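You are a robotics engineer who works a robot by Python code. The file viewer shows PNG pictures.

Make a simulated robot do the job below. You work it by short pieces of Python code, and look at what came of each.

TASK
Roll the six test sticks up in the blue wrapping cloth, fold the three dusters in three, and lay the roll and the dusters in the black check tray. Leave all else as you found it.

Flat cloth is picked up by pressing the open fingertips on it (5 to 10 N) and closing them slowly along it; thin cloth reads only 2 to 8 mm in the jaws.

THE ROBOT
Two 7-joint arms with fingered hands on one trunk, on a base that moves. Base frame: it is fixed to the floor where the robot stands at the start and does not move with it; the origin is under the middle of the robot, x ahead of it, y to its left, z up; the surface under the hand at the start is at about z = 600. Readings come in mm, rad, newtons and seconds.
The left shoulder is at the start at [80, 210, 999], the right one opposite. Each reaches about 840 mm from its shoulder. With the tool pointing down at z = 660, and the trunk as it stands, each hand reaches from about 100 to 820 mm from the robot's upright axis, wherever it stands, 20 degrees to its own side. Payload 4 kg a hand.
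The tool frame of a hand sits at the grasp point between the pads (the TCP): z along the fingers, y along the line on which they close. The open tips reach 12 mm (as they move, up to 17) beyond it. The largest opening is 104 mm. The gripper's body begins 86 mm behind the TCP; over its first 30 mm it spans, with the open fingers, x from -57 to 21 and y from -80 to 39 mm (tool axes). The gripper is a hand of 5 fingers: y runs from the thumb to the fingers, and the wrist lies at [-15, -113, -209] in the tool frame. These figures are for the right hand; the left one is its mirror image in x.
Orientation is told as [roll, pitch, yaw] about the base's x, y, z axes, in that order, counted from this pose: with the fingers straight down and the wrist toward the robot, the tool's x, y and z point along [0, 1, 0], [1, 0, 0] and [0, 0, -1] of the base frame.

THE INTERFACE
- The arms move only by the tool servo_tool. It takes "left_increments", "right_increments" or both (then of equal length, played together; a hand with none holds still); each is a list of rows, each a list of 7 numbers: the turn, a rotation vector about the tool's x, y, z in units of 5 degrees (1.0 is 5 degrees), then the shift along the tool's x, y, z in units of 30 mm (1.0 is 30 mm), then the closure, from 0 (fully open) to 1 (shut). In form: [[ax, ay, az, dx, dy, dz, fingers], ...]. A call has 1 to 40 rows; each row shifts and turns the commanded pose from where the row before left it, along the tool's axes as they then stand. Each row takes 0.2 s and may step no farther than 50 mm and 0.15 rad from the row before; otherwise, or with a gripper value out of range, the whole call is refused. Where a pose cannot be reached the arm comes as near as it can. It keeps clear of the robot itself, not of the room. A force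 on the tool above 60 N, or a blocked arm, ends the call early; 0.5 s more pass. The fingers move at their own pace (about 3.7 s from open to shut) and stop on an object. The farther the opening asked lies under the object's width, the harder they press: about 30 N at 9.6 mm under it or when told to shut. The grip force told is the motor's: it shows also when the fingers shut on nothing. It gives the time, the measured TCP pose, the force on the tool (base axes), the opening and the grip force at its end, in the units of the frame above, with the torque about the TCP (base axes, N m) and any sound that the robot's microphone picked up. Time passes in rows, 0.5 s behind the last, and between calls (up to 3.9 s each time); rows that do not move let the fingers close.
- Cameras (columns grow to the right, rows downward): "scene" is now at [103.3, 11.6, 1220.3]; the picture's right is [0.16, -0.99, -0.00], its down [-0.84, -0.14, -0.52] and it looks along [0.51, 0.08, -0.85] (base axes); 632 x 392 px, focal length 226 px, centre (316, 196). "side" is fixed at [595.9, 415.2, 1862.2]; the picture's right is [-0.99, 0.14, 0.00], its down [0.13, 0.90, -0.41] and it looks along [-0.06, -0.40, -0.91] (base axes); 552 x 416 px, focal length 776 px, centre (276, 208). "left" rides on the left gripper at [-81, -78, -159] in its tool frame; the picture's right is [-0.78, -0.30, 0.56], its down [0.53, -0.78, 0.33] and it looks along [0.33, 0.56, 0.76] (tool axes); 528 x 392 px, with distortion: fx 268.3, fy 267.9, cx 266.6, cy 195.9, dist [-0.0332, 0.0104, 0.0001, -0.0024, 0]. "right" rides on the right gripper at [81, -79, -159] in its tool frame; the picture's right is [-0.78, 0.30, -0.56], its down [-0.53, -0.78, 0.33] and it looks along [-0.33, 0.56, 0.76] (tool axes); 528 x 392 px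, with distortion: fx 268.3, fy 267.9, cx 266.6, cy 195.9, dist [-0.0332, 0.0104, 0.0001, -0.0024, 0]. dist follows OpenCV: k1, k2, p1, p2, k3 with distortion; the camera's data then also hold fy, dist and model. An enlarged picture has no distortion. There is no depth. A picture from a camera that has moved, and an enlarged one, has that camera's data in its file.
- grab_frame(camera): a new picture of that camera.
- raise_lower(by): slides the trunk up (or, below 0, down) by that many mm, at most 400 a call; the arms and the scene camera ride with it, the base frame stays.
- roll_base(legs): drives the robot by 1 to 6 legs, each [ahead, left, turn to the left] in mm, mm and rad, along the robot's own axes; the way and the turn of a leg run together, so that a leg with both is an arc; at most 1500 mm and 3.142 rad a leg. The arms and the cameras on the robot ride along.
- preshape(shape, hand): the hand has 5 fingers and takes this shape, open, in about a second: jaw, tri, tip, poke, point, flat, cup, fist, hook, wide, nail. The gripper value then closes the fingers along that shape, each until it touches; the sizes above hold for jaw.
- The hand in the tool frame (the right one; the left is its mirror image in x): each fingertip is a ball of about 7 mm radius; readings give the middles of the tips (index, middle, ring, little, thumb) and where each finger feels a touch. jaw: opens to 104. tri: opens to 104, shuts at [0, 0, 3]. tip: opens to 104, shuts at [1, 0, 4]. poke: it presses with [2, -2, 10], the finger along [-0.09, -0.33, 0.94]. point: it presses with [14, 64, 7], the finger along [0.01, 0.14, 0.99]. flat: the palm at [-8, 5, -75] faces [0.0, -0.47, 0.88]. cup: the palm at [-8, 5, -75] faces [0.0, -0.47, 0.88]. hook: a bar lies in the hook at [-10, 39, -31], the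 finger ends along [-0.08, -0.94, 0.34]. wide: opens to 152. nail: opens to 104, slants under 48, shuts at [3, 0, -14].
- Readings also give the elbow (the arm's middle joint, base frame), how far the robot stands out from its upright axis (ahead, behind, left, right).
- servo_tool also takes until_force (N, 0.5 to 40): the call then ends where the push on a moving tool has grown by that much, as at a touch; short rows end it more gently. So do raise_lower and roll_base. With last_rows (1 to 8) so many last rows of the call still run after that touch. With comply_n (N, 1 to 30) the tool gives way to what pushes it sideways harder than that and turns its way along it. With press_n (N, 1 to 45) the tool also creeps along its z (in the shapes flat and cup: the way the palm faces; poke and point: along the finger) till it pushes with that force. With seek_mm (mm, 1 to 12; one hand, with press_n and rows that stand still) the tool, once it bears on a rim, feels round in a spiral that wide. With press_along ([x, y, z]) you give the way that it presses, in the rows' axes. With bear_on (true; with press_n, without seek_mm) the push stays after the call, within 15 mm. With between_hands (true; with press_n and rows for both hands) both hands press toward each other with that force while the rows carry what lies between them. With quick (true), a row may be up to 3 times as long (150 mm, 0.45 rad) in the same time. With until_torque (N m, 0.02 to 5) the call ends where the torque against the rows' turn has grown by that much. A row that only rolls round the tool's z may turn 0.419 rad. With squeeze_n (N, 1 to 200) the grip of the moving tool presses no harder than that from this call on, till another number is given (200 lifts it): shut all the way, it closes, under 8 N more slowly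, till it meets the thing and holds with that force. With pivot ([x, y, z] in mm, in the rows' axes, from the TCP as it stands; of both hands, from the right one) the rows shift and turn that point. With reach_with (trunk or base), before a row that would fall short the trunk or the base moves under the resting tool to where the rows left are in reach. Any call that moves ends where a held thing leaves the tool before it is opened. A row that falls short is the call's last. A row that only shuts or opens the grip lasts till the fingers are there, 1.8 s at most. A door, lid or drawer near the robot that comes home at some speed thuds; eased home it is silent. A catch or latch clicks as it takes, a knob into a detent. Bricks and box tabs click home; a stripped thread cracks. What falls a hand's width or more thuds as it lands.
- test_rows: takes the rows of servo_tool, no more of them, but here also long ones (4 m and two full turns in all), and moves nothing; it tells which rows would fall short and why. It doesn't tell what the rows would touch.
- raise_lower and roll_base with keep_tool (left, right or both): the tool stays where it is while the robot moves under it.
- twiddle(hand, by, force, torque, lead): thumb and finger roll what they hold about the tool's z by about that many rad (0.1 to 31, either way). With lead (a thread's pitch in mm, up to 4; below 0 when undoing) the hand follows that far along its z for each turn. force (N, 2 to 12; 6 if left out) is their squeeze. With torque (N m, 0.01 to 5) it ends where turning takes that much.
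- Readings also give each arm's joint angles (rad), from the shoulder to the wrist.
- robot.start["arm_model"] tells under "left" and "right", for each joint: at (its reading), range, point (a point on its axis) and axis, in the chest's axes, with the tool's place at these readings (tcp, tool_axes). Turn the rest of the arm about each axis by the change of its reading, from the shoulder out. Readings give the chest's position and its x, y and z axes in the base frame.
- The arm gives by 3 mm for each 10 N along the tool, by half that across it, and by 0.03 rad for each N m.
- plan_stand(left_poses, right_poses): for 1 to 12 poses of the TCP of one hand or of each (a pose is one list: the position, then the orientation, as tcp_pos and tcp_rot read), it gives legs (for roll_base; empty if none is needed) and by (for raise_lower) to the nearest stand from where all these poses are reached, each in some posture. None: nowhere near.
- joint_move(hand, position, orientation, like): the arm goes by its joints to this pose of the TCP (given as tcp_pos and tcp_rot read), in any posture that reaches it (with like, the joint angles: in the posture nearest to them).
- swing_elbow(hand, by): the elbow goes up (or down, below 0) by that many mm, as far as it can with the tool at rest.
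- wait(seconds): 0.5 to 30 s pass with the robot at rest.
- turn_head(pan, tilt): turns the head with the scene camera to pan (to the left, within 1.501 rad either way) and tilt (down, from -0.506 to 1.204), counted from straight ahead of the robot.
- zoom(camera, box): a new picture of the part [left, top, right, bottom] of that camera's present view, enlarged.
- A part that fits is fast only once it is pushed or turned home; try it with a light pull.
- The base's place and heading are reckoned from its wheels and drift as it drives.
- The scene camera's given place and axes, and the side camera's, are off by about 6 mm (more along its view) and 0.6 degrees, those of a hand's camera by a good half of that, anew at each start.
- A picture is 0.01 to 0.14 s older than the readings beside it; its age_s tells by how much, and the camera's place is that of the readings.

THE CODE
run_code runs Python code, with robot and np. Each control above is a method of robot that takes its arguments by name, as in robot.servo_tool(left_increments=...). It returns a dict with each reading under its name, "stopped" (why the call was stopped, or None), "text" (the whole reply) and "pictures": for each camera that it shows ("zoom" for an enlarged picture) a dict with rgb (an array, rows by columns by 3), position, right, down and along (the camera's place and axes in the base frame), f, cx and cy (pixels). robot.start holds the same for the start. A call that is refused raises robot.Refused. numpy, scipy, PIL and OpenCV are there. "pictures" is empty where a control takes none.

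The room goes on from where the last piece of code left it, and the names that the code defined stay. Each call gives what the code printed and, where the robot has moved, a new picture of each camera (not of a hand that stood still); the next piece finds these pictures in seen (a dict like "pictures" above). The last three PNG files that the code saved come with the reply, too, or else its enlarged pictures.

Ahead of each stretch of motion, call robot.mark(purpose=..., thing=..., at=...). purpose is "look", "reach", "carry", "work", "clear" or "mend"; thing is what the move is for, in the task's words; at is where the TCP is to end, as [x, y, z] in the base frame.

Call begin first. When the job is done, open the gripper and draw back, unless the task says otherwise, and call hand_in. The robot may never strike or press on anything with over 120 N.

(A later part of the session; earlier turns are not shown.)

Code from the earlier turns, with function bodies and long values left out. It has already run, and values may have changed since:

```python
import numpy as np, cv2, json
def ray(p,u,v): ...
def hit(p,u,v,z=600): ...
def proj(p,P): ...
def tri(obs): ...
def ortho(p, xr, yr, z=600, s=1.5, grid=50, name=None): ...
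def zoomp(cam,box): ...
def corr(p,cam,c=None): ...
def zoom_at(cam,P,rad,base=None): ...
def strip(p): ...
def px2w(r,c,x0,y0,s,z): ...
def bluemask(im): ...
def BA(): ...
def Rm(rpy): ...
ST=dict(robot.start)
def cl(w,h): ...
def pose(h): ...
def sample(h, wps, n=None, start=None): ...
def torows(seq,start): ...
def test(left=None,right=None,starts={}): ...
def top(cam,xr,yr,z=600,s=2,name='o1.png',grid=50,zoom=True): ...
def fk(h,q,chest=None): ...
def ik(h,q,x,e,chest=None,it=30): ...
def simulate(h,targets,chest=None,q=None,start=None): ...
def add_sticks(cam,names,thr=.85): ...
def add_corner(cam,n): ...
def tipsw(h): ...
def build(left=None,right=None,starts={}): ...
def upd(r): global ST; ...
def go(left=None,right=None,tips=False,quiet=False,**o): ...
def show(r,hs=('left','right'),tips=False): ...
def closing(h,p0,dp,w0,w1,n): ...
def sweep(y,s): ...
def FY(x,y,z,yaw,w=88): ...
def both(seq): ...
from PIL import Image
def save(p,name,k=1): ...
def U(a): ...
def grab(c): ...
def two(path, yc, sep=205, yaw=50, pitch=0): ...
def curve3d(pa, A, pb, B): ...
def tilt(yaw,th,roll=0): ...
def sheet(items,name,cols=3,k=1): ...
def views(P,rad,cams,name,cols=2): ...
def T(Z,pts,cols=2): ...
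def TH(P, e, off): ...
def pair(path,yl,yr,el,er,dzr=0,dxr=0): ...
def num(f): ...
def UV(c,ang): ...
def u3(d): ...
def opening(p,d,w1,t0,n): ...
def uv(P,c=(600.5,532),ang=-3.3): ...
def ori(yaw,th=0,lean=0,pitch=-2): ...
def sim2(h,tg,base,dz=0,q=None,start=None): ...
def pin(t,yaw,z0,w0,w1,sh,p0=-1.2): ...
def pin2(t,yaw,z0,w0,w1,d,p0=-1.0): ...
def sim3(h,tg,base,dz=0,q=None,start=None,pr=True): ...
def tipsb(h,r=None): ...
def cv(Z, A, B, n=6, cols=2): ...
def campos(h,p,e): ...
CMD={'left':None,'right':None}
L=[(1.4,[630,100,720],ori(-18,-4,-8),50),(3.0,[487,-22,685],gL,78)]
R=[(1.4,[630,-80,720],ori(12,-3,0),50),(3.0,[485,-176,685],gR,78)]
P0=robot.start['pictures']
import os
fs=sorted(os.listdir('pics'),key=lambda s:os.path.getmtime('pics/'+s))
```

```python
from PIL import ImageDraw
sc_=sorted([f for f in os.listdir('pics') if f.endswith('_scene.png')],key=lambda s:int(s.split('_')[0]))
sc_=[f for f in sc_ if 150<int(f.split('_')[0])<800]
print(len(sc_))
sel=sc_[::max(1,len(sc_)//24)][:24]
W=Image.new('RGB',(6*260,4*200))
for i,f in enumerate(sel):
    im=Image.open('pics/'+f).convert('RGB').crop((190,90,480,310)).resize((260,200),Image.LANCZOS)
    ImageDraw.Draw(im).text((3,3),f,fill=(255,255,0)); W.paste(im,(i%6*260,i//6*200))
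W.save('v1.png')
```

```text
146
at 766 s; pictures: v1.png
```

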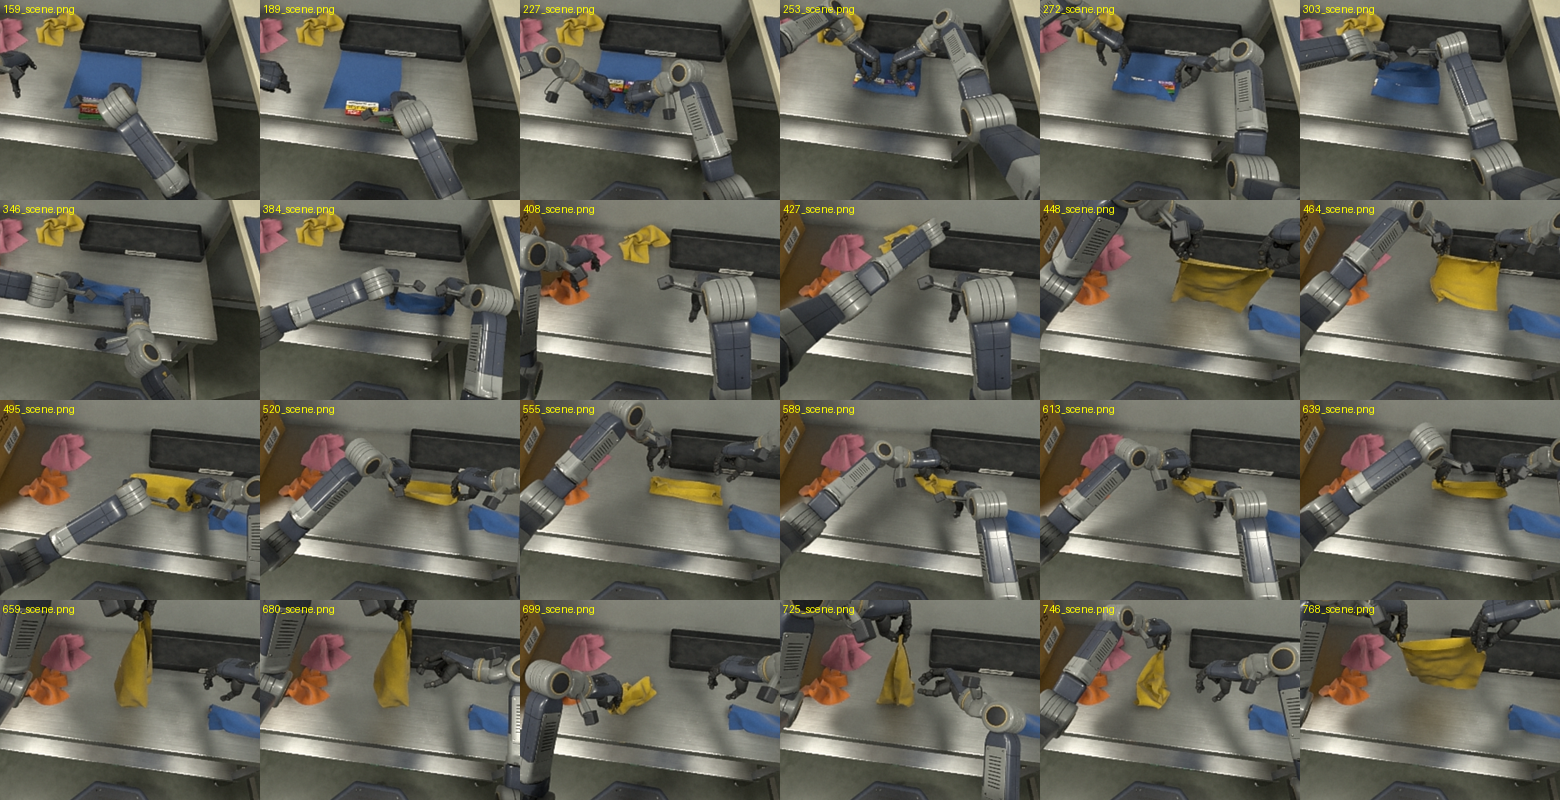

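```python
al=sorted([f for f in os.listdir('pics') if f.endswith('.png')],key=lambda s:int(s.split('_')[0]) if s.split('_')[0].isdigit() else -1)
def cs(lo,hi,kinds,name,cols=4,w=390,h=290,mx=16):
    sel=[f for f in al if f.split('_')[0].isdigit() and lo<=int(f.split('_')[0])<=hi and any(k in f for k in kinds)]
    print(len(sel)); sel=[sel[int(i)] for i in np.unique(np.linspace(0,len(sel)-1,mx).round())]
    W=Image.new('RGB',(cols*w,((len(sel)+cols-1)//cols)*h))
    for i,f in enumerate(sel):
        im=Image.open('pics/'+f).convert('RGB').resize((w,h),Image.LANCZOS)
        ImageDraw.Draw(im).text((3,3),f,fill=(255,255,0)); W.paste(im,(i%cols*w,i//cols*h))
    W.save(name)
cs(240,350,['zoom'],'v1.png'); cs(351,404,['zoom'],'v2.png'); cs(351,404,['left','right'],'v3.png')
```

```text
42
27
16
at 766 s; pictures: v1.png, v2.png, v3.png
```

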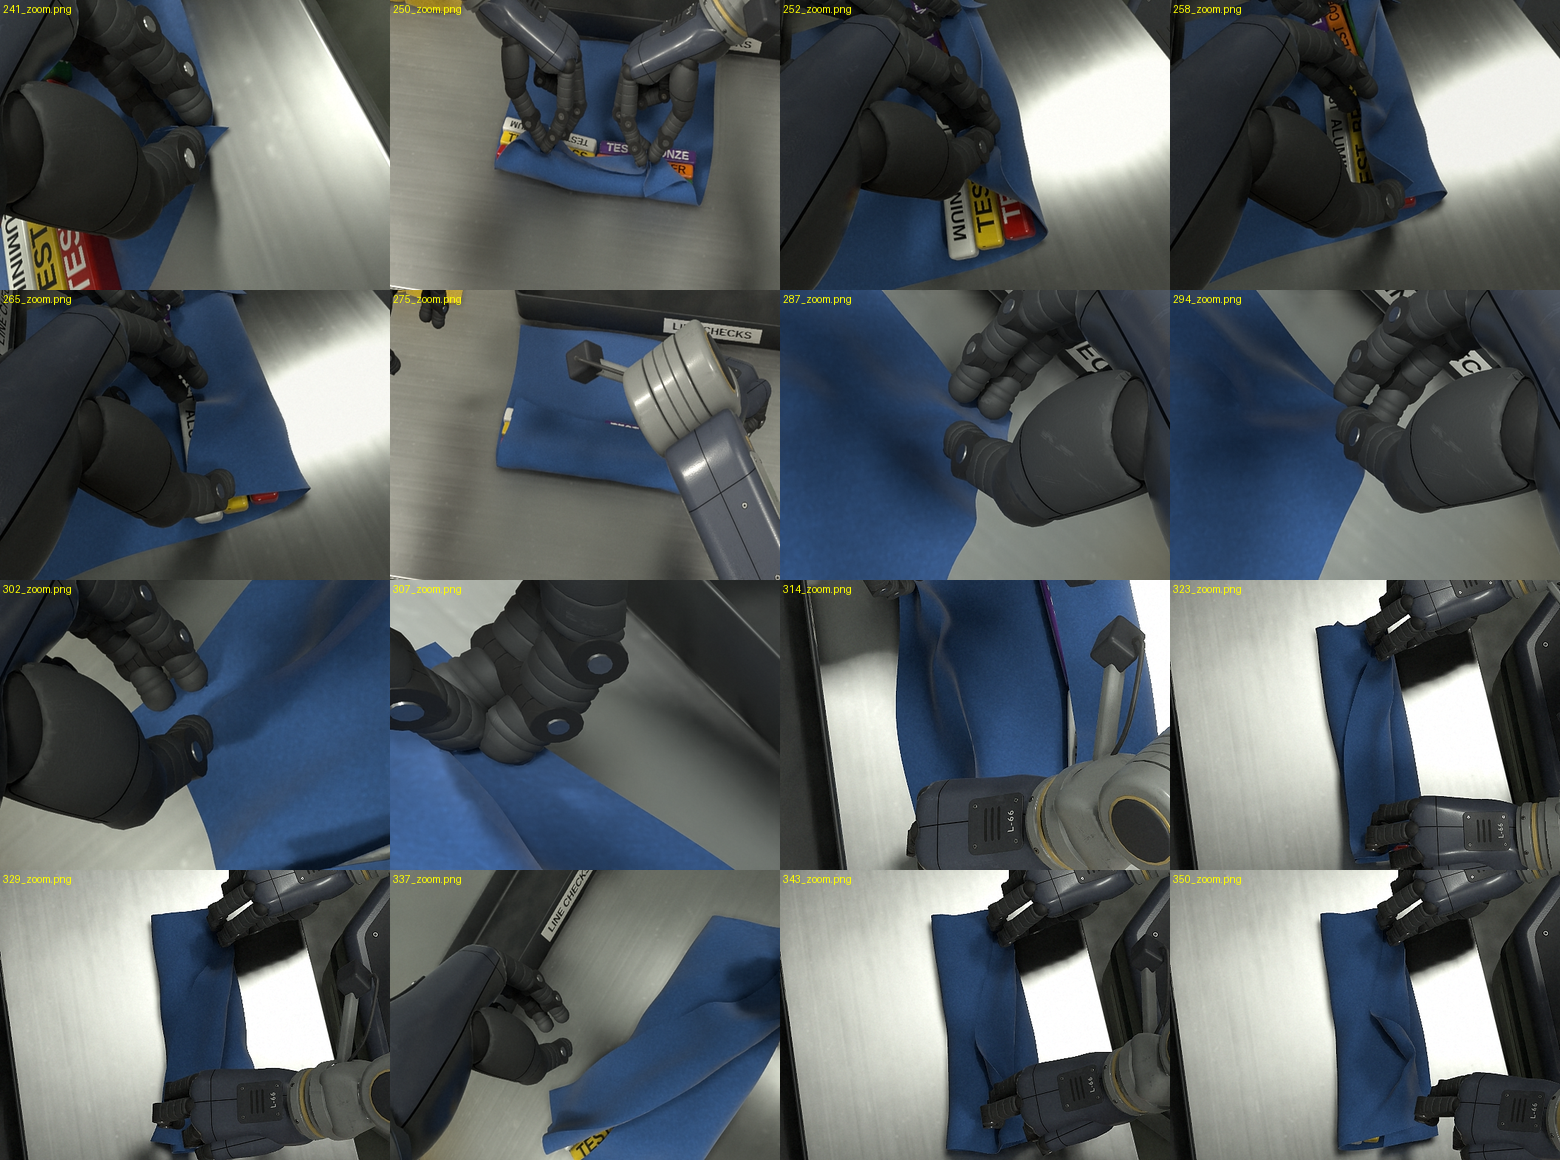

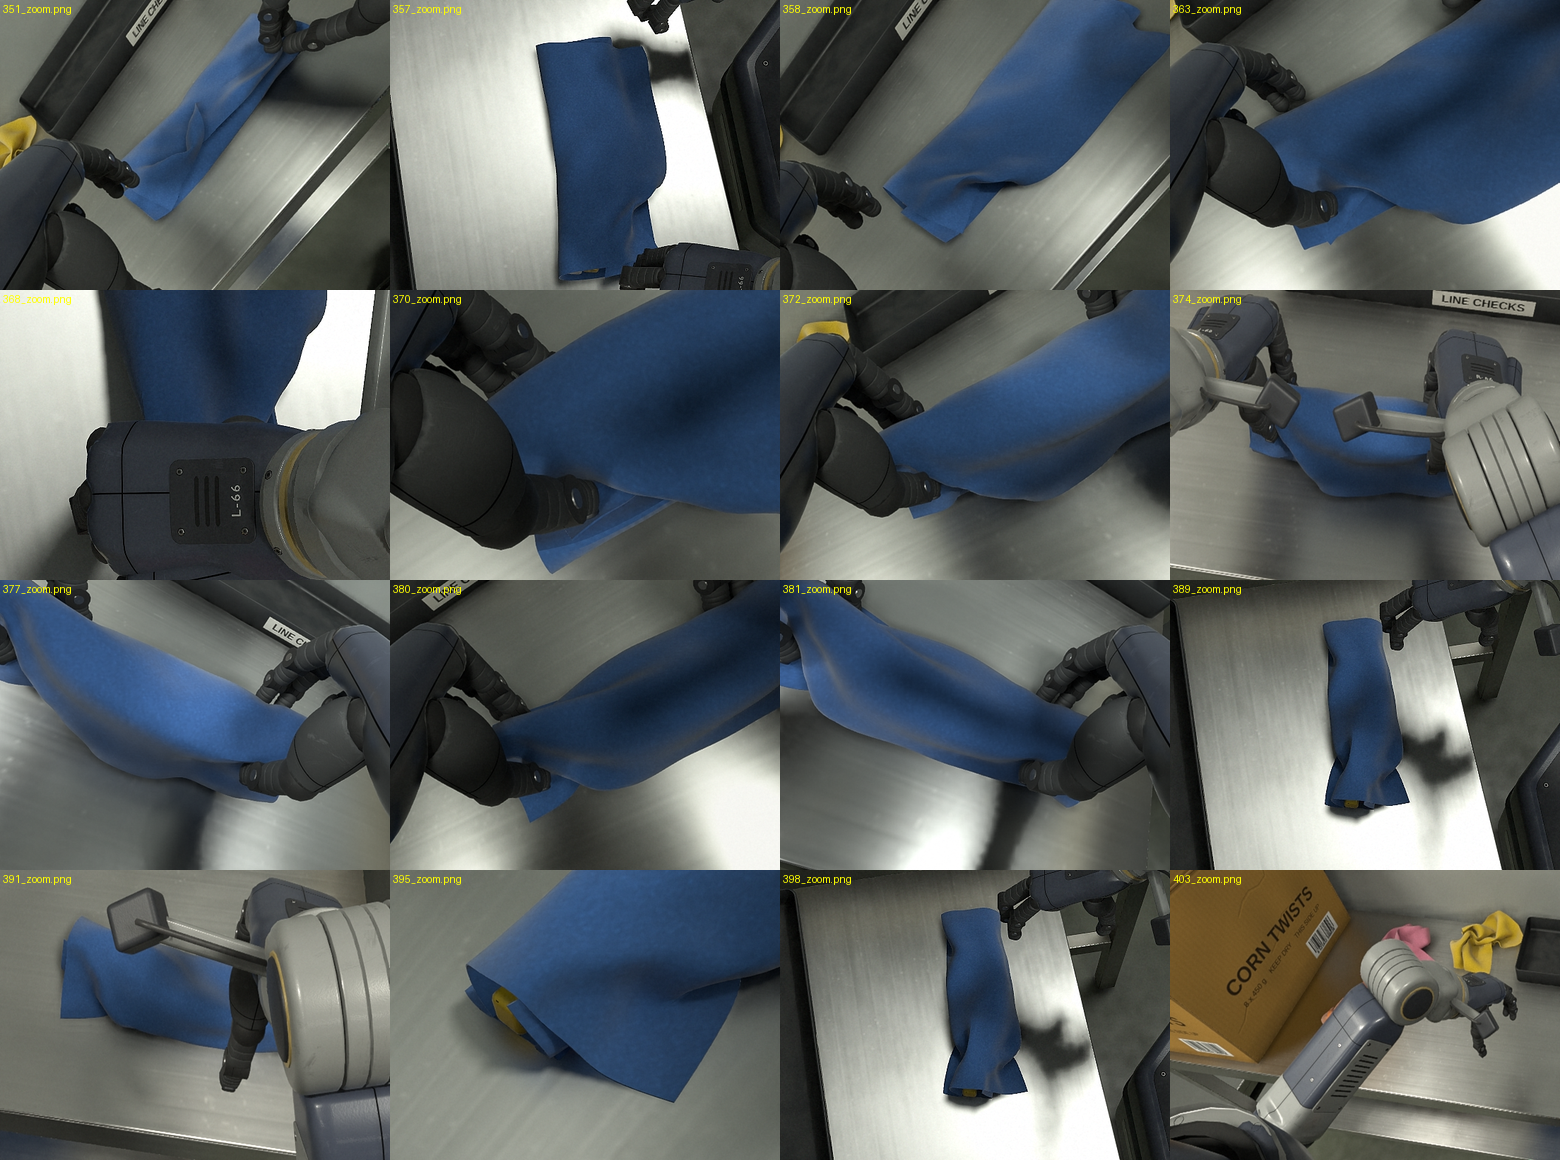

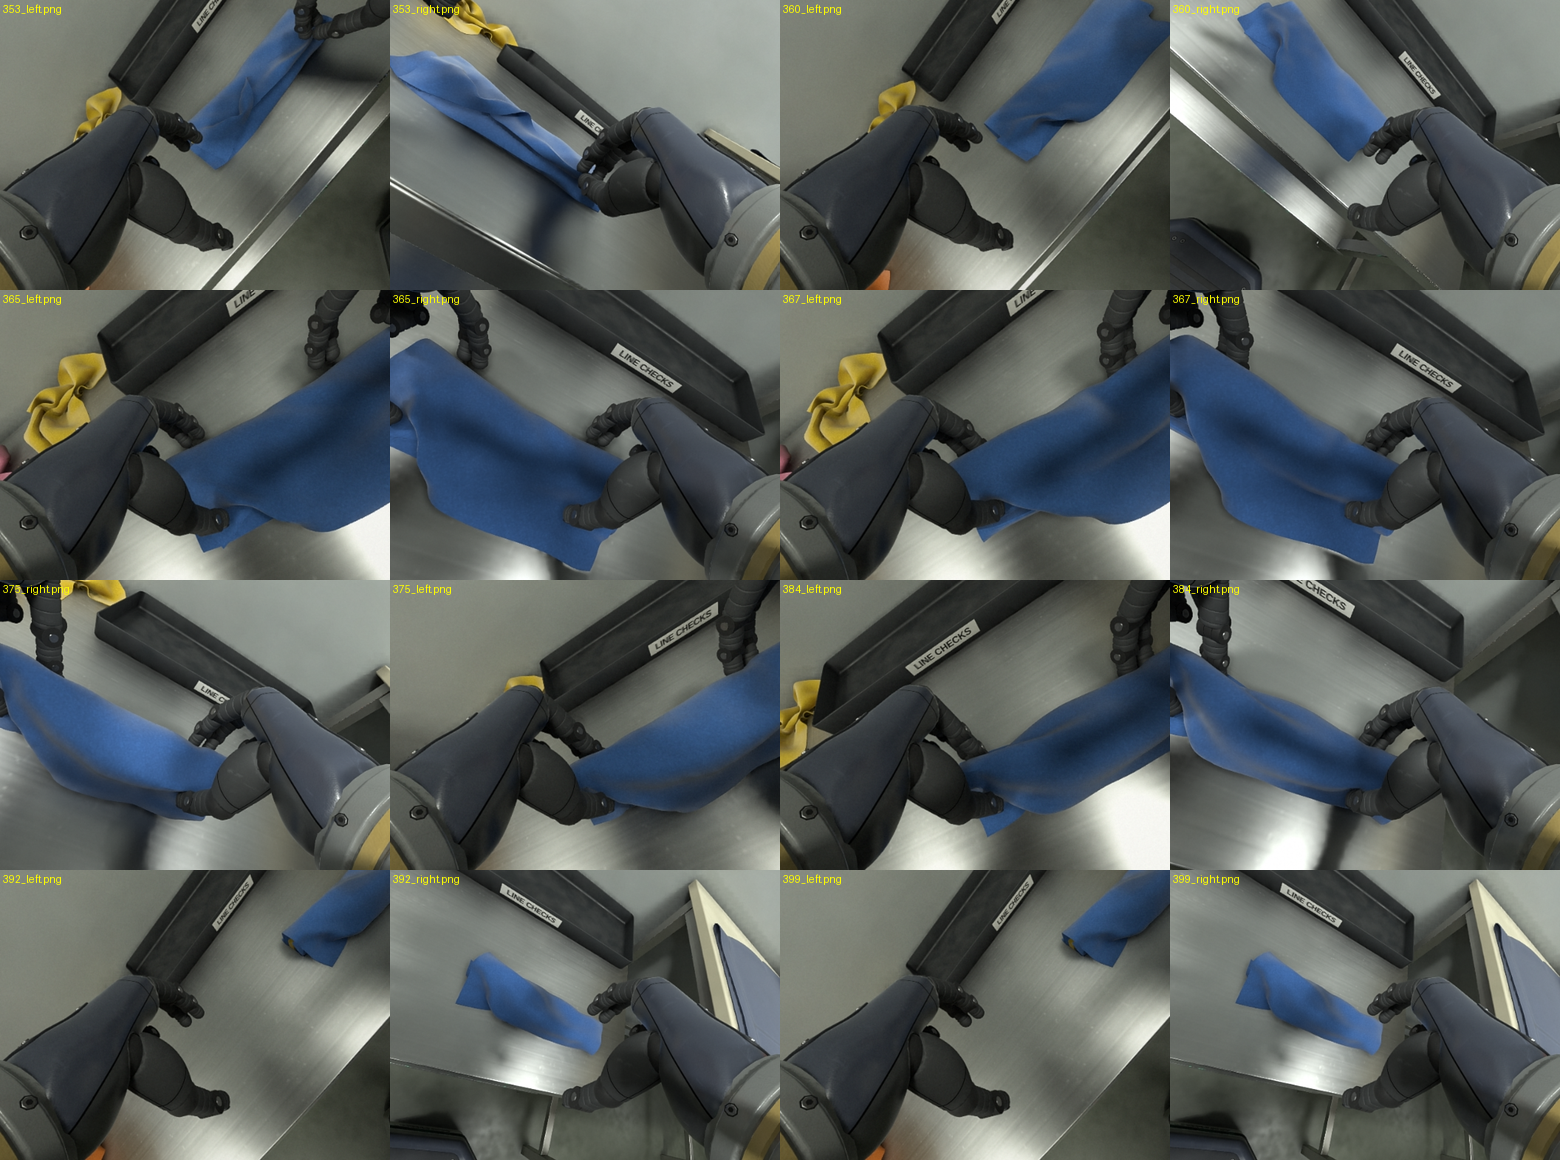

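```python
robot.mark(purpose='reach',thing='roll of test sticks',at=[485,-168,613])
gL=ori(-2,0,-18); gR=ori(3,0,2)
print(campos('right',[485,-168,613],gR),campos('left',[494,-27,615],gL))
L=[(0.8,[493,-27,650],gL,86),(1.8,[493,-27,615.5],gL,86)]
R=[(0.8,[485,-168,650],gR,78),(1.8,[485,-168,613.5],gR,78)]
t=test(L,R,CMD)
r=go(L,R,tips=True)
print(tipsb('left')[[0,1,4]],tipsb('right')[[0,1,4]])
Zs=[zoom_at('left',[493,-27,615],60),zoom_at('right',[485,-168,615],60),zoom_at('right',[493,-27,615],60),zoom_at('left',[485,-168,615],60)]
sheet([z for z in Zs if z is not None],'v1.png',2)
```

```text
[396.42057177 -96.98891686 771.72652887] [406.77661902 -52.92968383 787.63468165]
every row is in reach
left fingertips at the last pose, as now bent (base frame): [[539.0, -37.0, 617.0], [540.0, -21.0, 612.0], [485.0, 14.0, 660.0], [484.0, 27.0, 663.0], [447.0, -27.0, 611.0]]
right fingertips at the last pose, as now bent (base frame): [[530.0, -156.0, 612.0], [531.0, -173.0, 611.0], [477.0, -195.0, 669.0], [476.0, -206.0, 674.0], [438.0, -170.0, 609.0]]
t 768.2 stopped None
  left [493.2, -27.6, 616.1] [-18.   -2.9  -1.3] err [ 0.2 -0.6  0.6] F [-0.4, -0.9, 1.2] w 86.9 gf 0.2 touch None
   tips [[-8.5, 50.6, 3.5], [0.3, -50.8, 2.4]] j [-0.155, 0.656, -1.203, 1.503, -0.021, -1.321, 1.492] elb [329.0, 345.0, 739.0]
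  right [484.4, -168.7, 613.6] [ 2.  -2.2  3.1] err [-0.6 -0.7  0.1] F [0.4, -0.9, 1.9] w 76.4 gf 0.2 touch None
   tips [[9.5, 47.3, 4.0], [-0.7, -47.6, 2.5]] j [1.36, 0.009, -0.812, 1.972, 0.403, -1.41, -0.538] elb [134.0, -58.0, 681.0]
[[543.5 -37.9 618. ]
 [543.6 -21.5 611.6]
 [442.6 -26.9 611.1]] [[ 531.2 -156.5  611.8]
 [ 531.4 -174.5  610.7]
 [ 437.  -171.9  609.2]]
at 769 s; pictures: scene, right, left, side, v1.png
```

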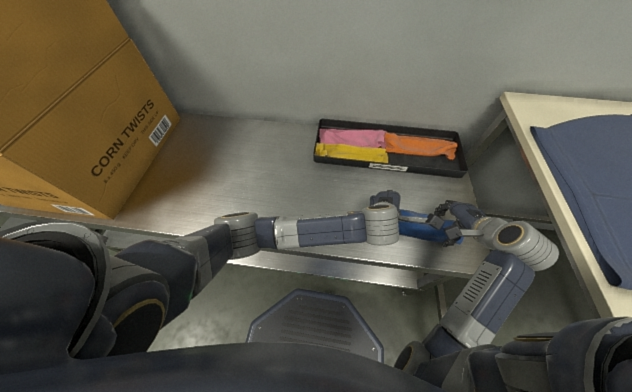

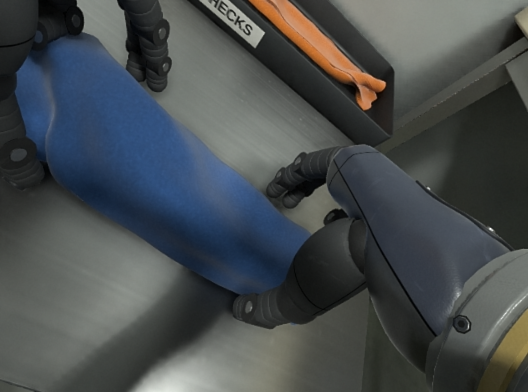

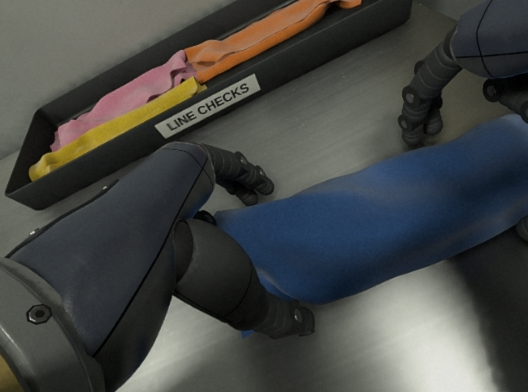

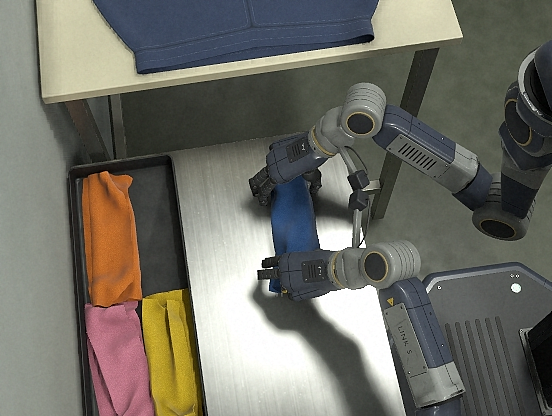

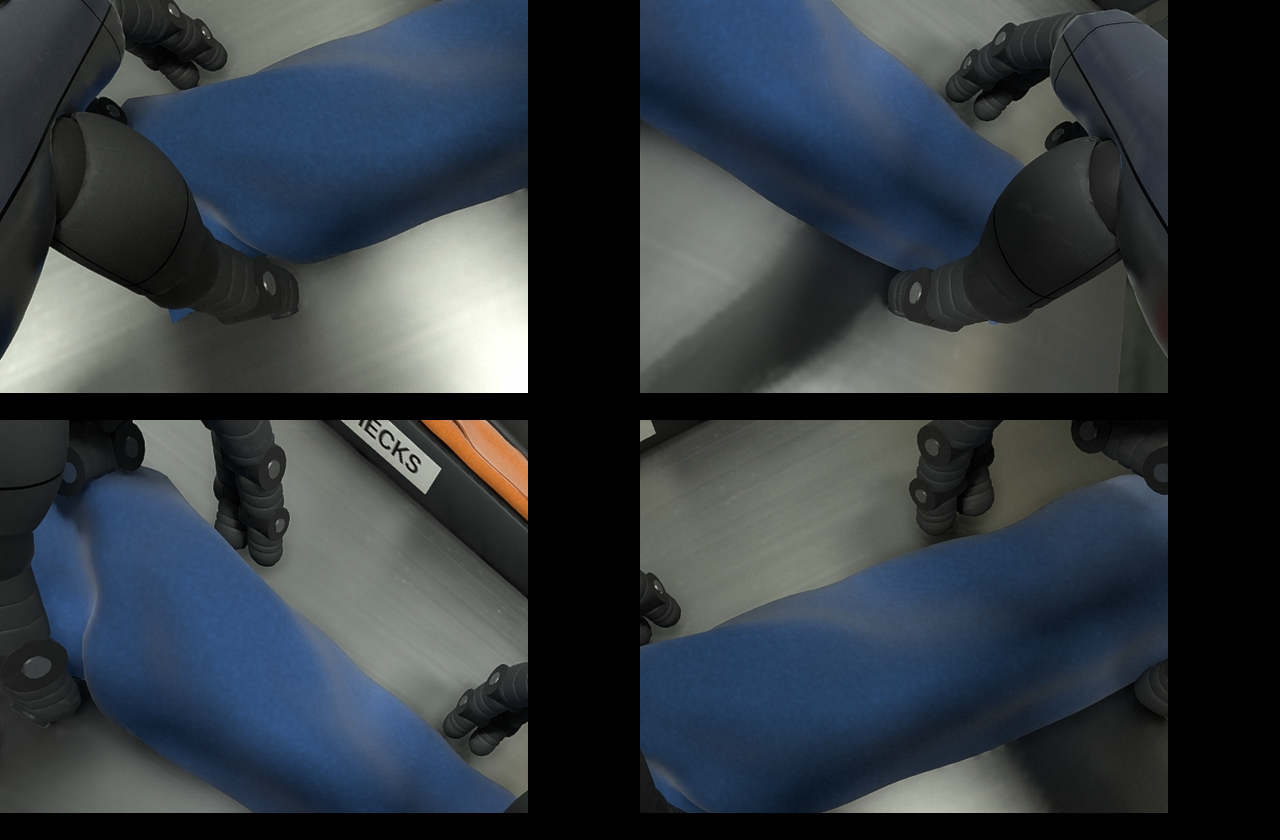

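```python
L=[(0.4,[495,-27,614.5],None,74),(0.8,[497,-27,614.5],None,62),(1.2,[498,-27,614.5],None,50),(1.4,None,None,0),(2.6,None,None,0)]
R=[(0.4,[485,-168,613],None,68),(0.8,None,None,58),(1.2,None,None,50),(1.4,None,None,0),(2.6,None,None,0)]
r=go(L,R,tips=True,squeeze_n=16)
print(tipsb('left')[[0,1,4]],tipsb('right')[[0,1,4]])
Zs=[zoom_at('left',[493,-27,615],60),zoom_at('right',[485,-168,615],60),zoom_at('right',[493,-27,615],60),zoom_at('left',[485,-168,615],60)]
sheet([z for z in Zs if z is not None],'v1.png',2)
```

```text
t 773.4 stopped None
  left [498.4, -27.0, 616.4] [-18.   -2.9  -1.3] err [0.4 0.  1.9] F [-2.3, 0.9, 3.9] w 26.2 gf 16.3 touch [[-7.8, 14.3, 4.1], [8.0, 14.1, 4.4], None, None, [0.3, -17.7, 3.3]]
   tips [[-7.7, 18.5, 4.5], [0.5, -23.9, 3.1]] j [-0.154, 0.663, -1.196, 1.492, -0.014, -1.311, 1.484] elb [330.0, 345.0, 740.0]
  right [484.9, -168.3, 613.8] [ 2.  -2.3  3. ] err [-0.1 -0.3  0.8] F [3.9, -2.5, -0.5] w 42.1 gf 15.8 touch [[9.5, 24.5, 4.7], [-8.1, 24.6, 4.0], None, None, [0.0, -24.1, 3.1]]
   tips [[8.7, 29.0, 3.9], [1.0, -28.8, 2.7]] j [1.358, 0.01, -0.812, 1.972, 0.401, -1.408, -0.534] elb [134.0, -58.0, 681.0]
[[516.8 -36.1 615.4]
 [519.8 -20.9 611.8]
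 [474.7 -26.9 612.1]] [[ 513.5 -158.   611.4]
 [ 515.5 -175.8  611. ]
 [ 456.2 -168.7  610. ]]
at 774 s; pictures: scene, right, left, side, v1.png
```

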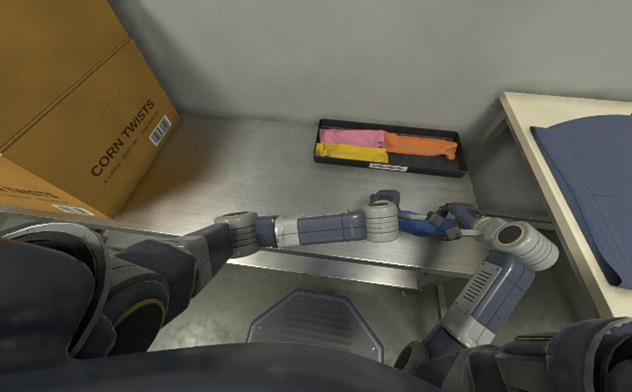

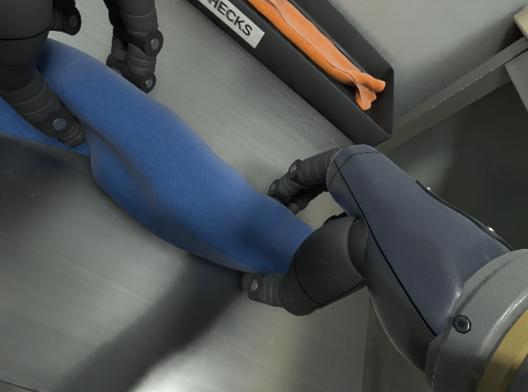

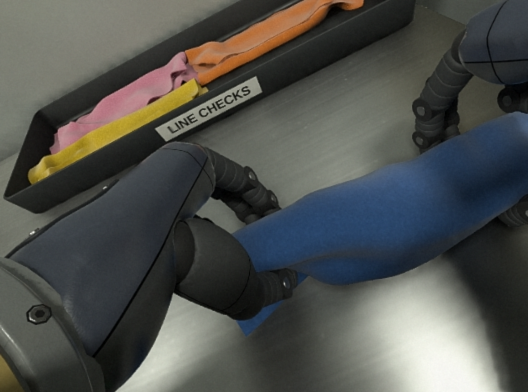

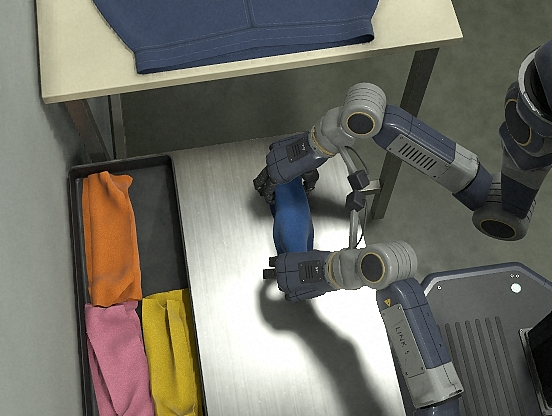

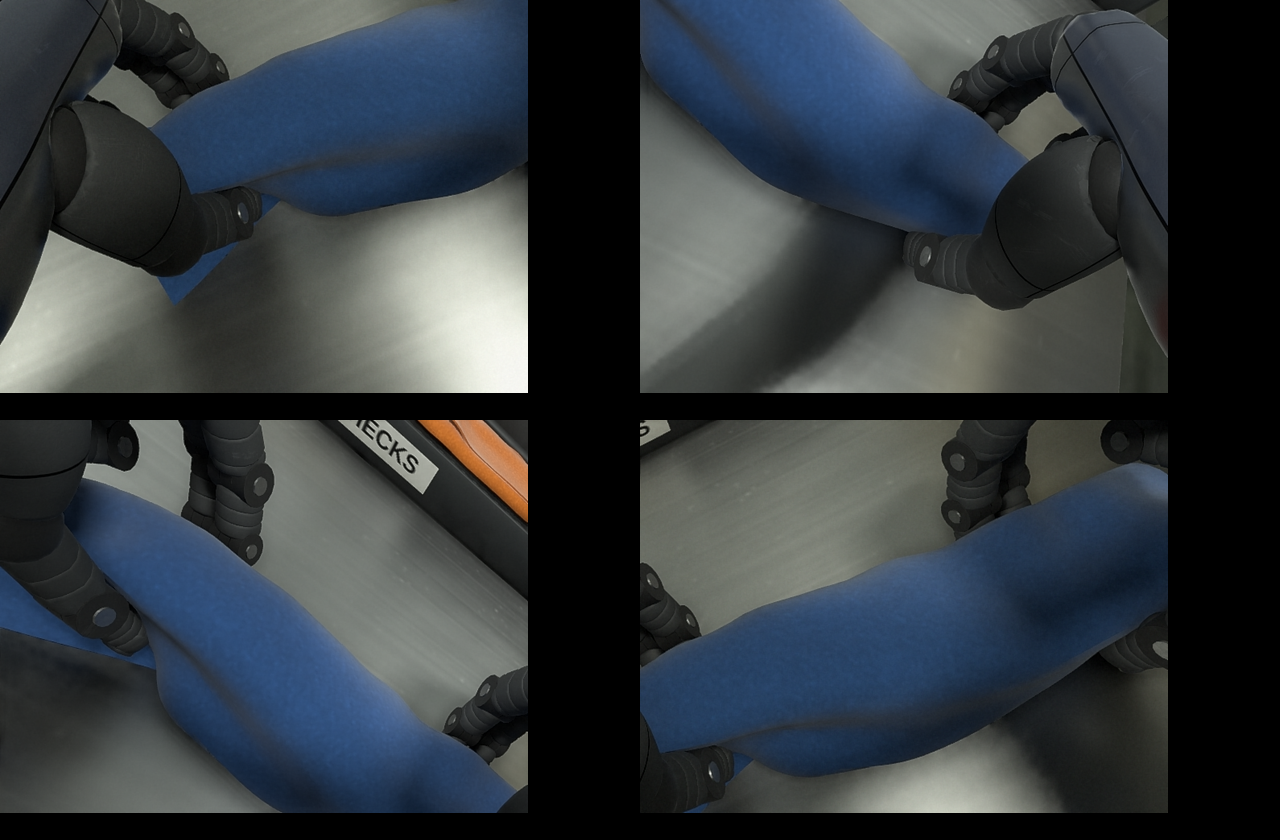

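```python
robot.mark(purpose='carry',thing='roll of test sticks',at=[724,-194,620])
L=[(0.8,[499,-27,630],None,None),(2.2,[530,-30,700],None,None)]
R=[(0.8,[487,-168,628],None,None),(2.2,[522,-171,698],None,None)]
t=test(L,R,CMD)
r=go(L,R,tips=True)
Z=views([525,-100,680],135,['scene','side','left','right'],'v1.png')
```

```text
every row is in reach
left fingertips at the last pose, as now bent (base frame): [[549.0, -39.0, 701.0], [550.0, -24.0, 696.0], [524.0, 15.0, 755.0], [523.0, 27.0, 755.0], [507.0, -29.0, 697.0]]
right fingertips at the last pose, as now bent (base frame): [[550.0, -160.0, 696.0], [553.0, -178.0, 694.0], [516.0, -199.0, 762.0], [515.0, -211.0, 767.0], [493.0, -171.0, 694.0]]
t 777.4 stopped None
  left [529.9, -30.8, 701.3] [-18.3  -2.9  -1.3] err [-0.1 -0.8  1.3] F [1.3, -0.6, -0.8] w 24.0 gf 16.6 touch [[-7.6, 13.8, 4.3], [8.9, 14.0, 4.2], None, None, [0.8, -18.3, 2.5]]
   tips [[-8.3, 18.4, 4.2], [1.0, -22.9, 3.7]] j [-0.195, 0.852, -1.066, 1.529, 0.157, -1.456, 1.388] elb [369.0, 329.0, 776.0]
  right [521.4, -171.7, 698.4] [ 2.1 -2.1  2.9] err [-0.6 -0.7  0.4] F [-1.0, -1.0, -2.5] w 42.4 gf 16.2 touch [[9.1, 25.3, 4.1], None, None, None, [0.1, -23.4, 3.0]]
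   tips [[8.7, 29.0, 3.9], [0.9, -29.9, 3.0]] j [1.204, 0.429, -0.848, 1.991, 0.559, -1.571, -0.127] elb [177.0, -176.0, 703.0]
at 778 s; pictures: scene, right, left, side, v1.png
```

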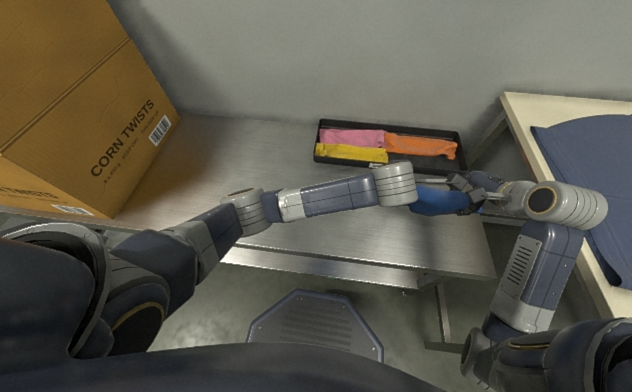

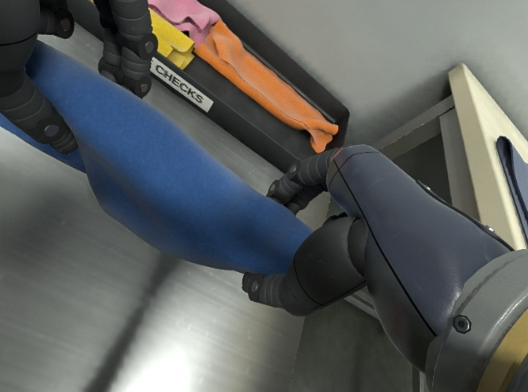

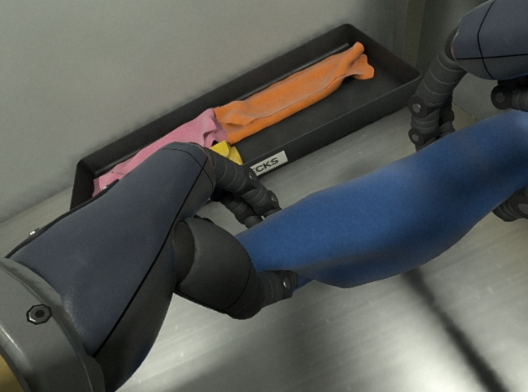

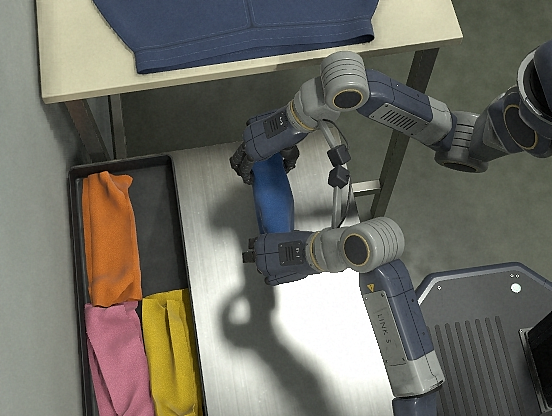

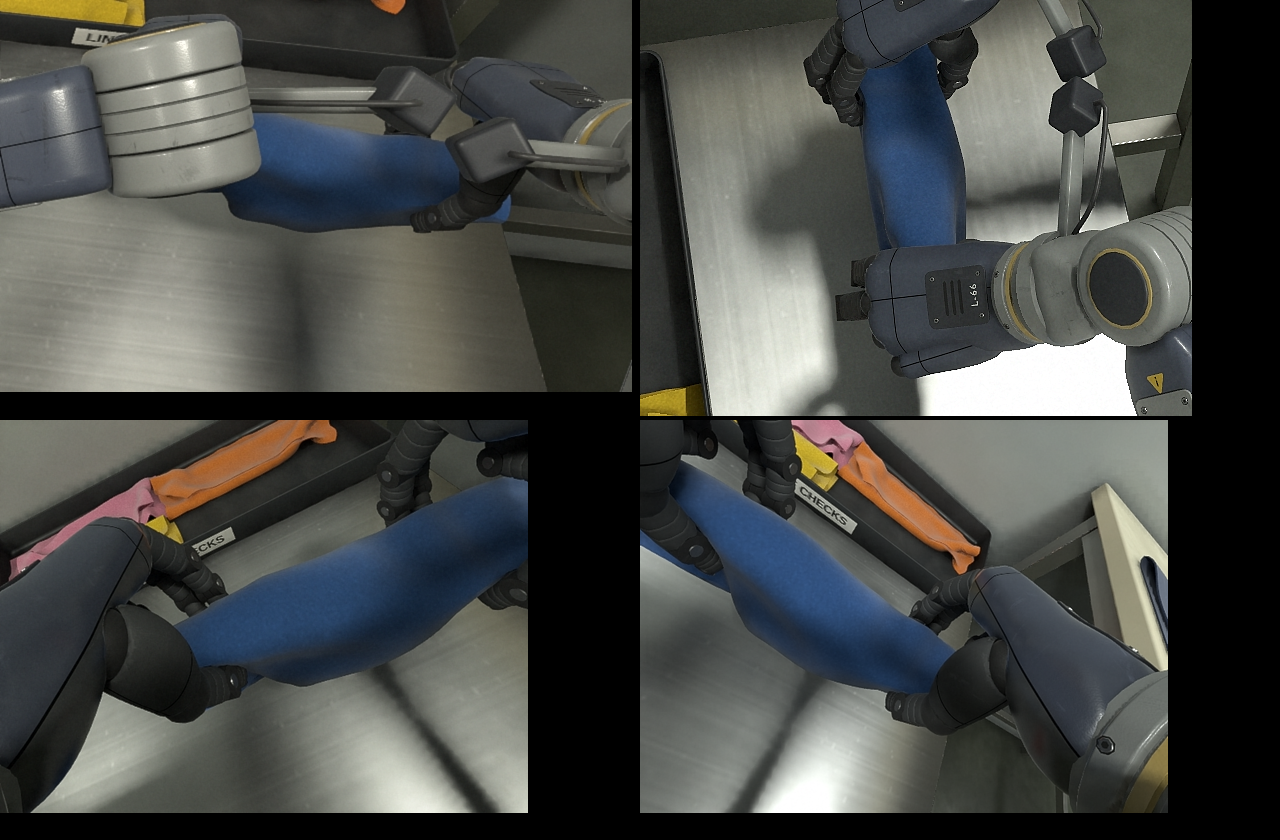

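```python
q=top('side',(660,800),(-275,20),z=637,s=3,name='o1.png',grid=25)
q=top('side',(660,800),(-275,20),z=605,s=3,name='o2.png',grid=25)
hR=ori(7,-6,2); hL=ori(2,-6,-18)
fR=ori(7,5,2); fL=ori(2,5,-18)
sim3('right',[([640,-182,712],ori(5,-4,2)),([762,-190,700],hR),([732,-196,618],fR),([738,-196,690],ori(7,0,0))],ST['robot x, y, heading'])
sim3('left',[([640,-41,712],ori(0,-4,-18)),([754,-49,702],hL),([724,-55,621],fL),([730,-50,690],ori(2,0,-18))],ST['robot x, y, heading'])
```

```text
r [ 640. -182.  712.] [ 2. -6.  5.] err 0.000 elb [ 253. -227.  748.] ymin -227 wr [ 507. -215.  907.] q [ 0.93  0.73 -0.78  1.59  0.65 -1.32 -0.06]
r [ 762. -190.  700.] [ 1. -8.  7.] err 0.000 elb [ 335. -225.  804.] ymin -232 wr [ 623. -227.  891.] q [ 0.65  0.99 -0.72  1.    0.76 -1.03 -0.19]
r [ 732. -196.  618.] [3. 3. 7.] err 0.000 elb [ 334. -218.  796.] ymin -225 wr [ 632. -233.  831.] q [ 0.63  0.96 -0.76  0.85  0.77 -1.06 -0.23]
r [ 738. -196.  690.] [ 0. -2.  7.] err 0.000 elb [ 333. -230.  806.] ymin -230 wr [ 620. -226.  895.] q [ 0.67  1.   -0.75  1.03  0.74 -1.14 -0.16]
l [640. -41. 712.] [-18.  -6.   1.] err 0.000 elb [398. 306. 817.] ymin 306 wr [506.  37. 894.] q [-0.25  1.03 -0.98  1.14  0.24 -1.22  1.28]
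l [754. -49. 702.] [-18.  -7.   2.] err 0.000 elb [412. 248. 876.] ymin 248 wr [613.  25. 880.] q [-0.44  1.25 -0.9   0.45  0.36 -0.83  1.11]
l [724. -55. 621.] [-18.   4.   2.] err 0.000 elb [394. 209. 880.] ymin 209 wr [620.  19. 823.] q [-0.59  1.27 -0.8   0.09  0.53 -0.72  0.95]
l [730. -50. 690.] [-18.  -1.   2.] err 0.000 elb [410. 249. 870.] ymin 214 wr [609.  24. 882.] q [-0.44  1.24 -0.87  0.48  0.42 -0.92  1.08]
at 783 s; pictures: o1.png, o2.png
```

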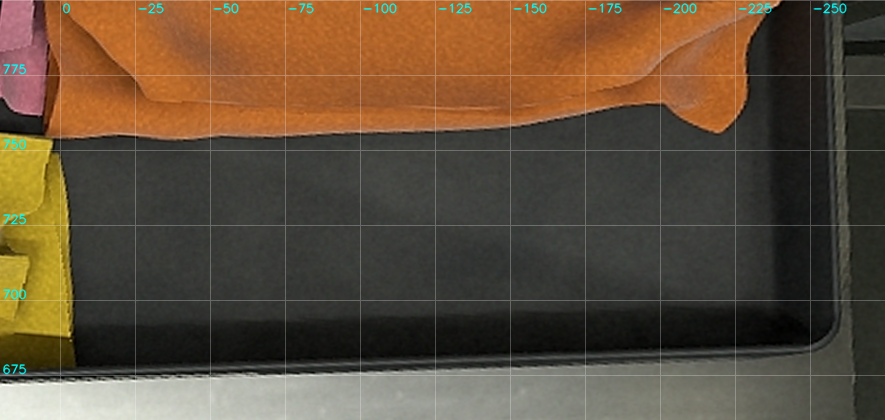

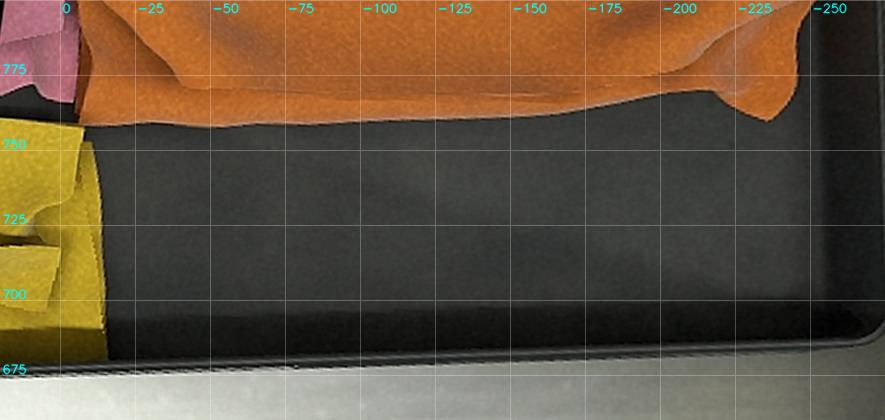

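```python
hR=ori(7,-5,2); hL=ori(2,-7,-18)
L=[(1.6,[645,-42,712],ori(0,-4,-18),None),(3.2,[746,-53,692],hL,None),(3.8,[746,-53,678],hL,None)]
R=[(1.6,[645,-183,710],ori(5,-3,2),None),(3.2,[754,-194,690],hR,None),(3.8,[754,-194,676],hR,None)]
t=test(L,R,CMD)
r=go(L,R,tips=True)
Z=views([745,-125,650],140,['scene','side','left','right'],'v1.png')
```

```text
every row is in reach
left fingertips at the last pose, as now bent (base frame): [[764.0, -61.0, 682.0], [765.0, -44.0, 676.0], [732.0, -8.0, 734.0], [730.0, 4.0, 733.0], [723.0, -54.0, 674.0]]
right fingertips at the last pose, as now bent (base frame): [[782.0, -181.0, 677.0], [786.0, -198.0, 677.0], [744.0, -222.0, 740.0], [744.0, -234.0, 745.0], [724.0, -197.0, 670.0]]
t 792.0 stopped None
  left [745.5, -52.5, 679.7] [-18.6  -8.5   2.5] err [-0.5  0.5  1.7] F [-0.1, -0.2, 1.2] w 23.8 gf 15.2 touch [[-7.8, 14.0, 4.4], [9.7, 14.5, 3.8], None, None, [1.1, -18.3, 2.9]]
   tips [[-8.3, 18.4, 4.2], [1.0, -22.9, 3.7]] j [-0.428, 1.189, -0.925, 0.511, 0.291, -0.817, 1.194] elb [407.0, 255.0, 859.0]
  right [753.8, -193.4, 677.0] [ 1.3 -7.4  7.2] err [-0.2  0.6  1. ] F [-1.2, -0.8, -0.6] w 42.1 gf 16.1 touch [[9.3, 24.1, 4.2], None, None, None, [-0.2, -23.1, 3.2]]
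   tips [[8.7, 29.0, 3.9], [0.9, -29.9, 3.0]] j [0.67, 0.939, -0.71, 1.019, 0.747, -1.025, -0.218] elb [325.0, -221.0, 792.0]
at 793 s; pictures: scene, right, left, side, v1.png
```

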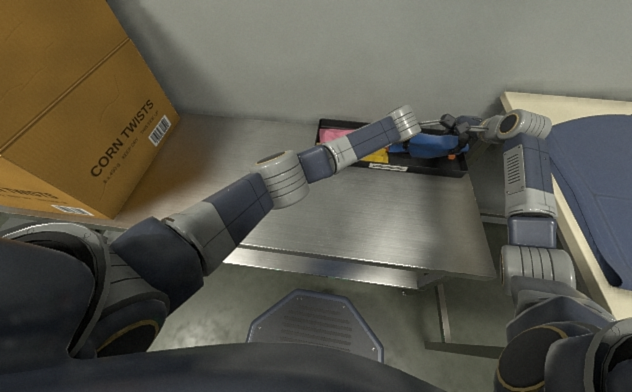

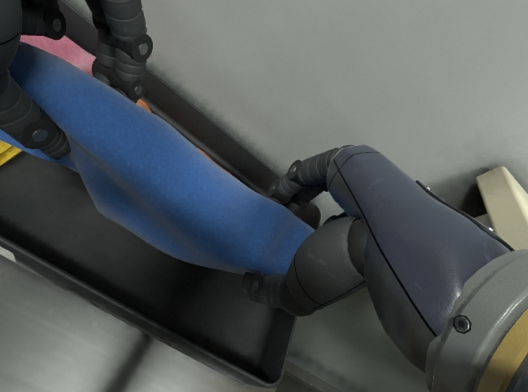

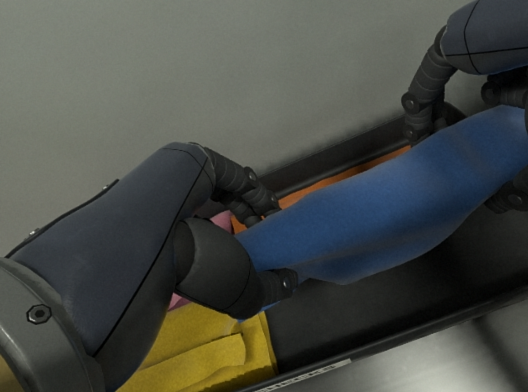

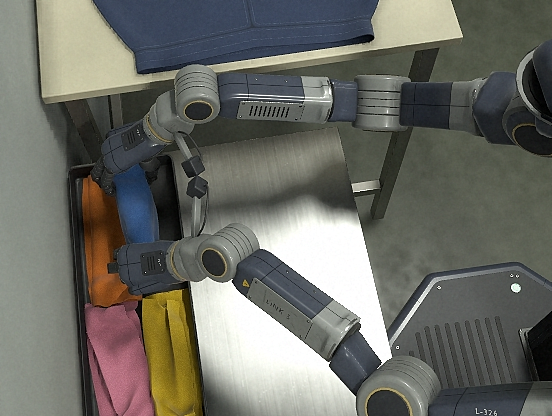

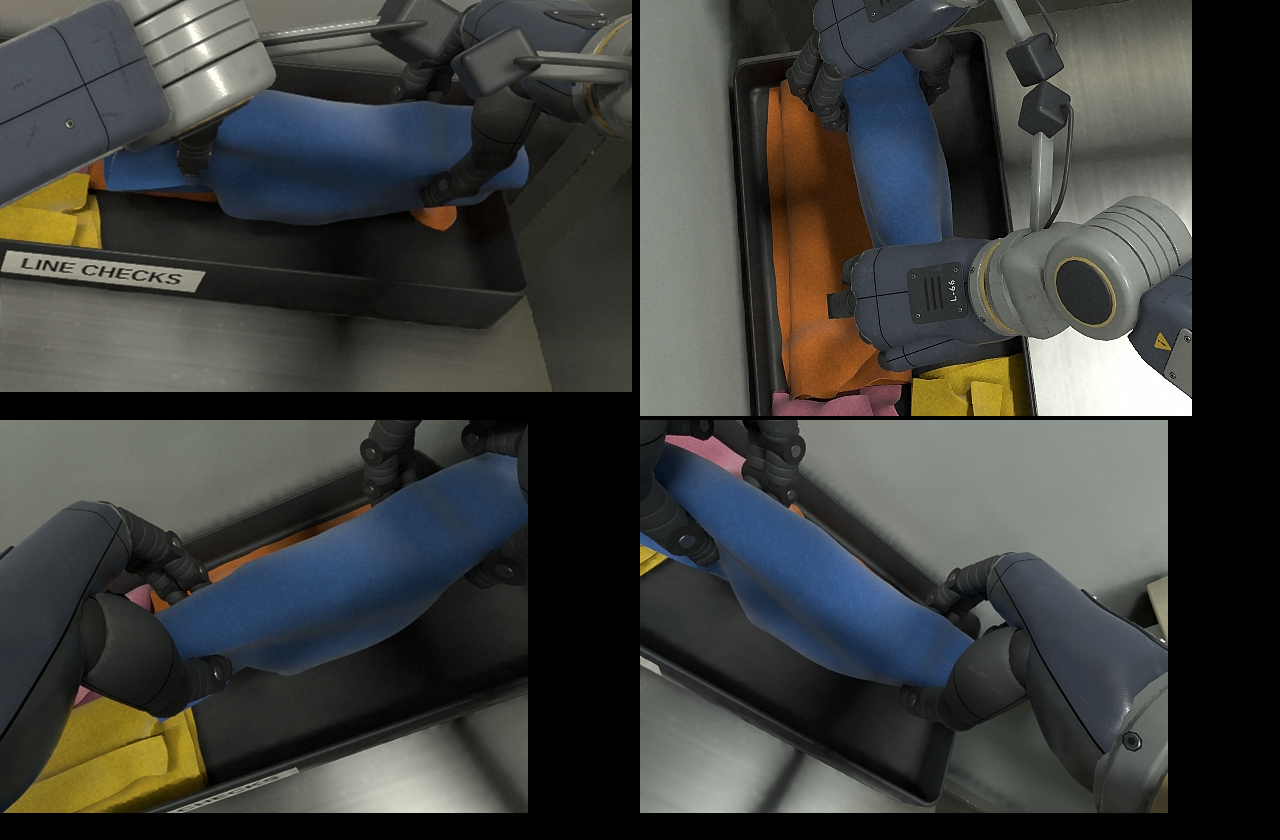

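```python
for z in (665,675,690): print(z,hit(Z[0],529,165,z).round(1),hit(Z[0],524,186,z).round(1),hit(Z[0],105,188,z).round(1))
fR=ori(7,2,2); fL=ori(2,-3,-18)
L=[(0.8,[738,-53,650],ori(2,-5,-18),None),(1.6,[726,-54,628],fL,None),(2.2,[724,-55,621.5],fL,None)]
R=[(0.8,[746,-194,648],ori(7,-1,2),None),(1.6,[735,-195,626],fR,None),(2.2,[733,-196,618.5],fR,None)]
t=test(L,R,CMD)
```

```text
665 [ 763.8 -261.7  665. ] [ 745.4 -255.4  665. ] [701.3  -4.7 665. ]
675 [ 752.9 -254.1  675. ] [ 734.8 -247.9  675. ] [691.5  -1.8 675. ]
690 [ 736.5 -242.6  690. ] [ 719.  -236.7  690. ] [676.9   2.5 690. ]
every row is in reach
left fingertips at the last pose, as now bent (base frame): [[742.0, -63.0, 624.0], [743.0, -47.0, 618.0], [714.0, -11.0, 678.0], [712.0, 2.0, 678.0], [701.0, -56.0, 619.0]]
right fingertips at the last pose, as now bent (base frame): [[760.0, -183.0, 616.0], [765.0, -199.0, 615.0], [731.0, -223.0, 683.0], [731.0, -236.0, 688.0], [703.0, -199.0, 616.0]]
at 797 s; pictures: scene, side
```

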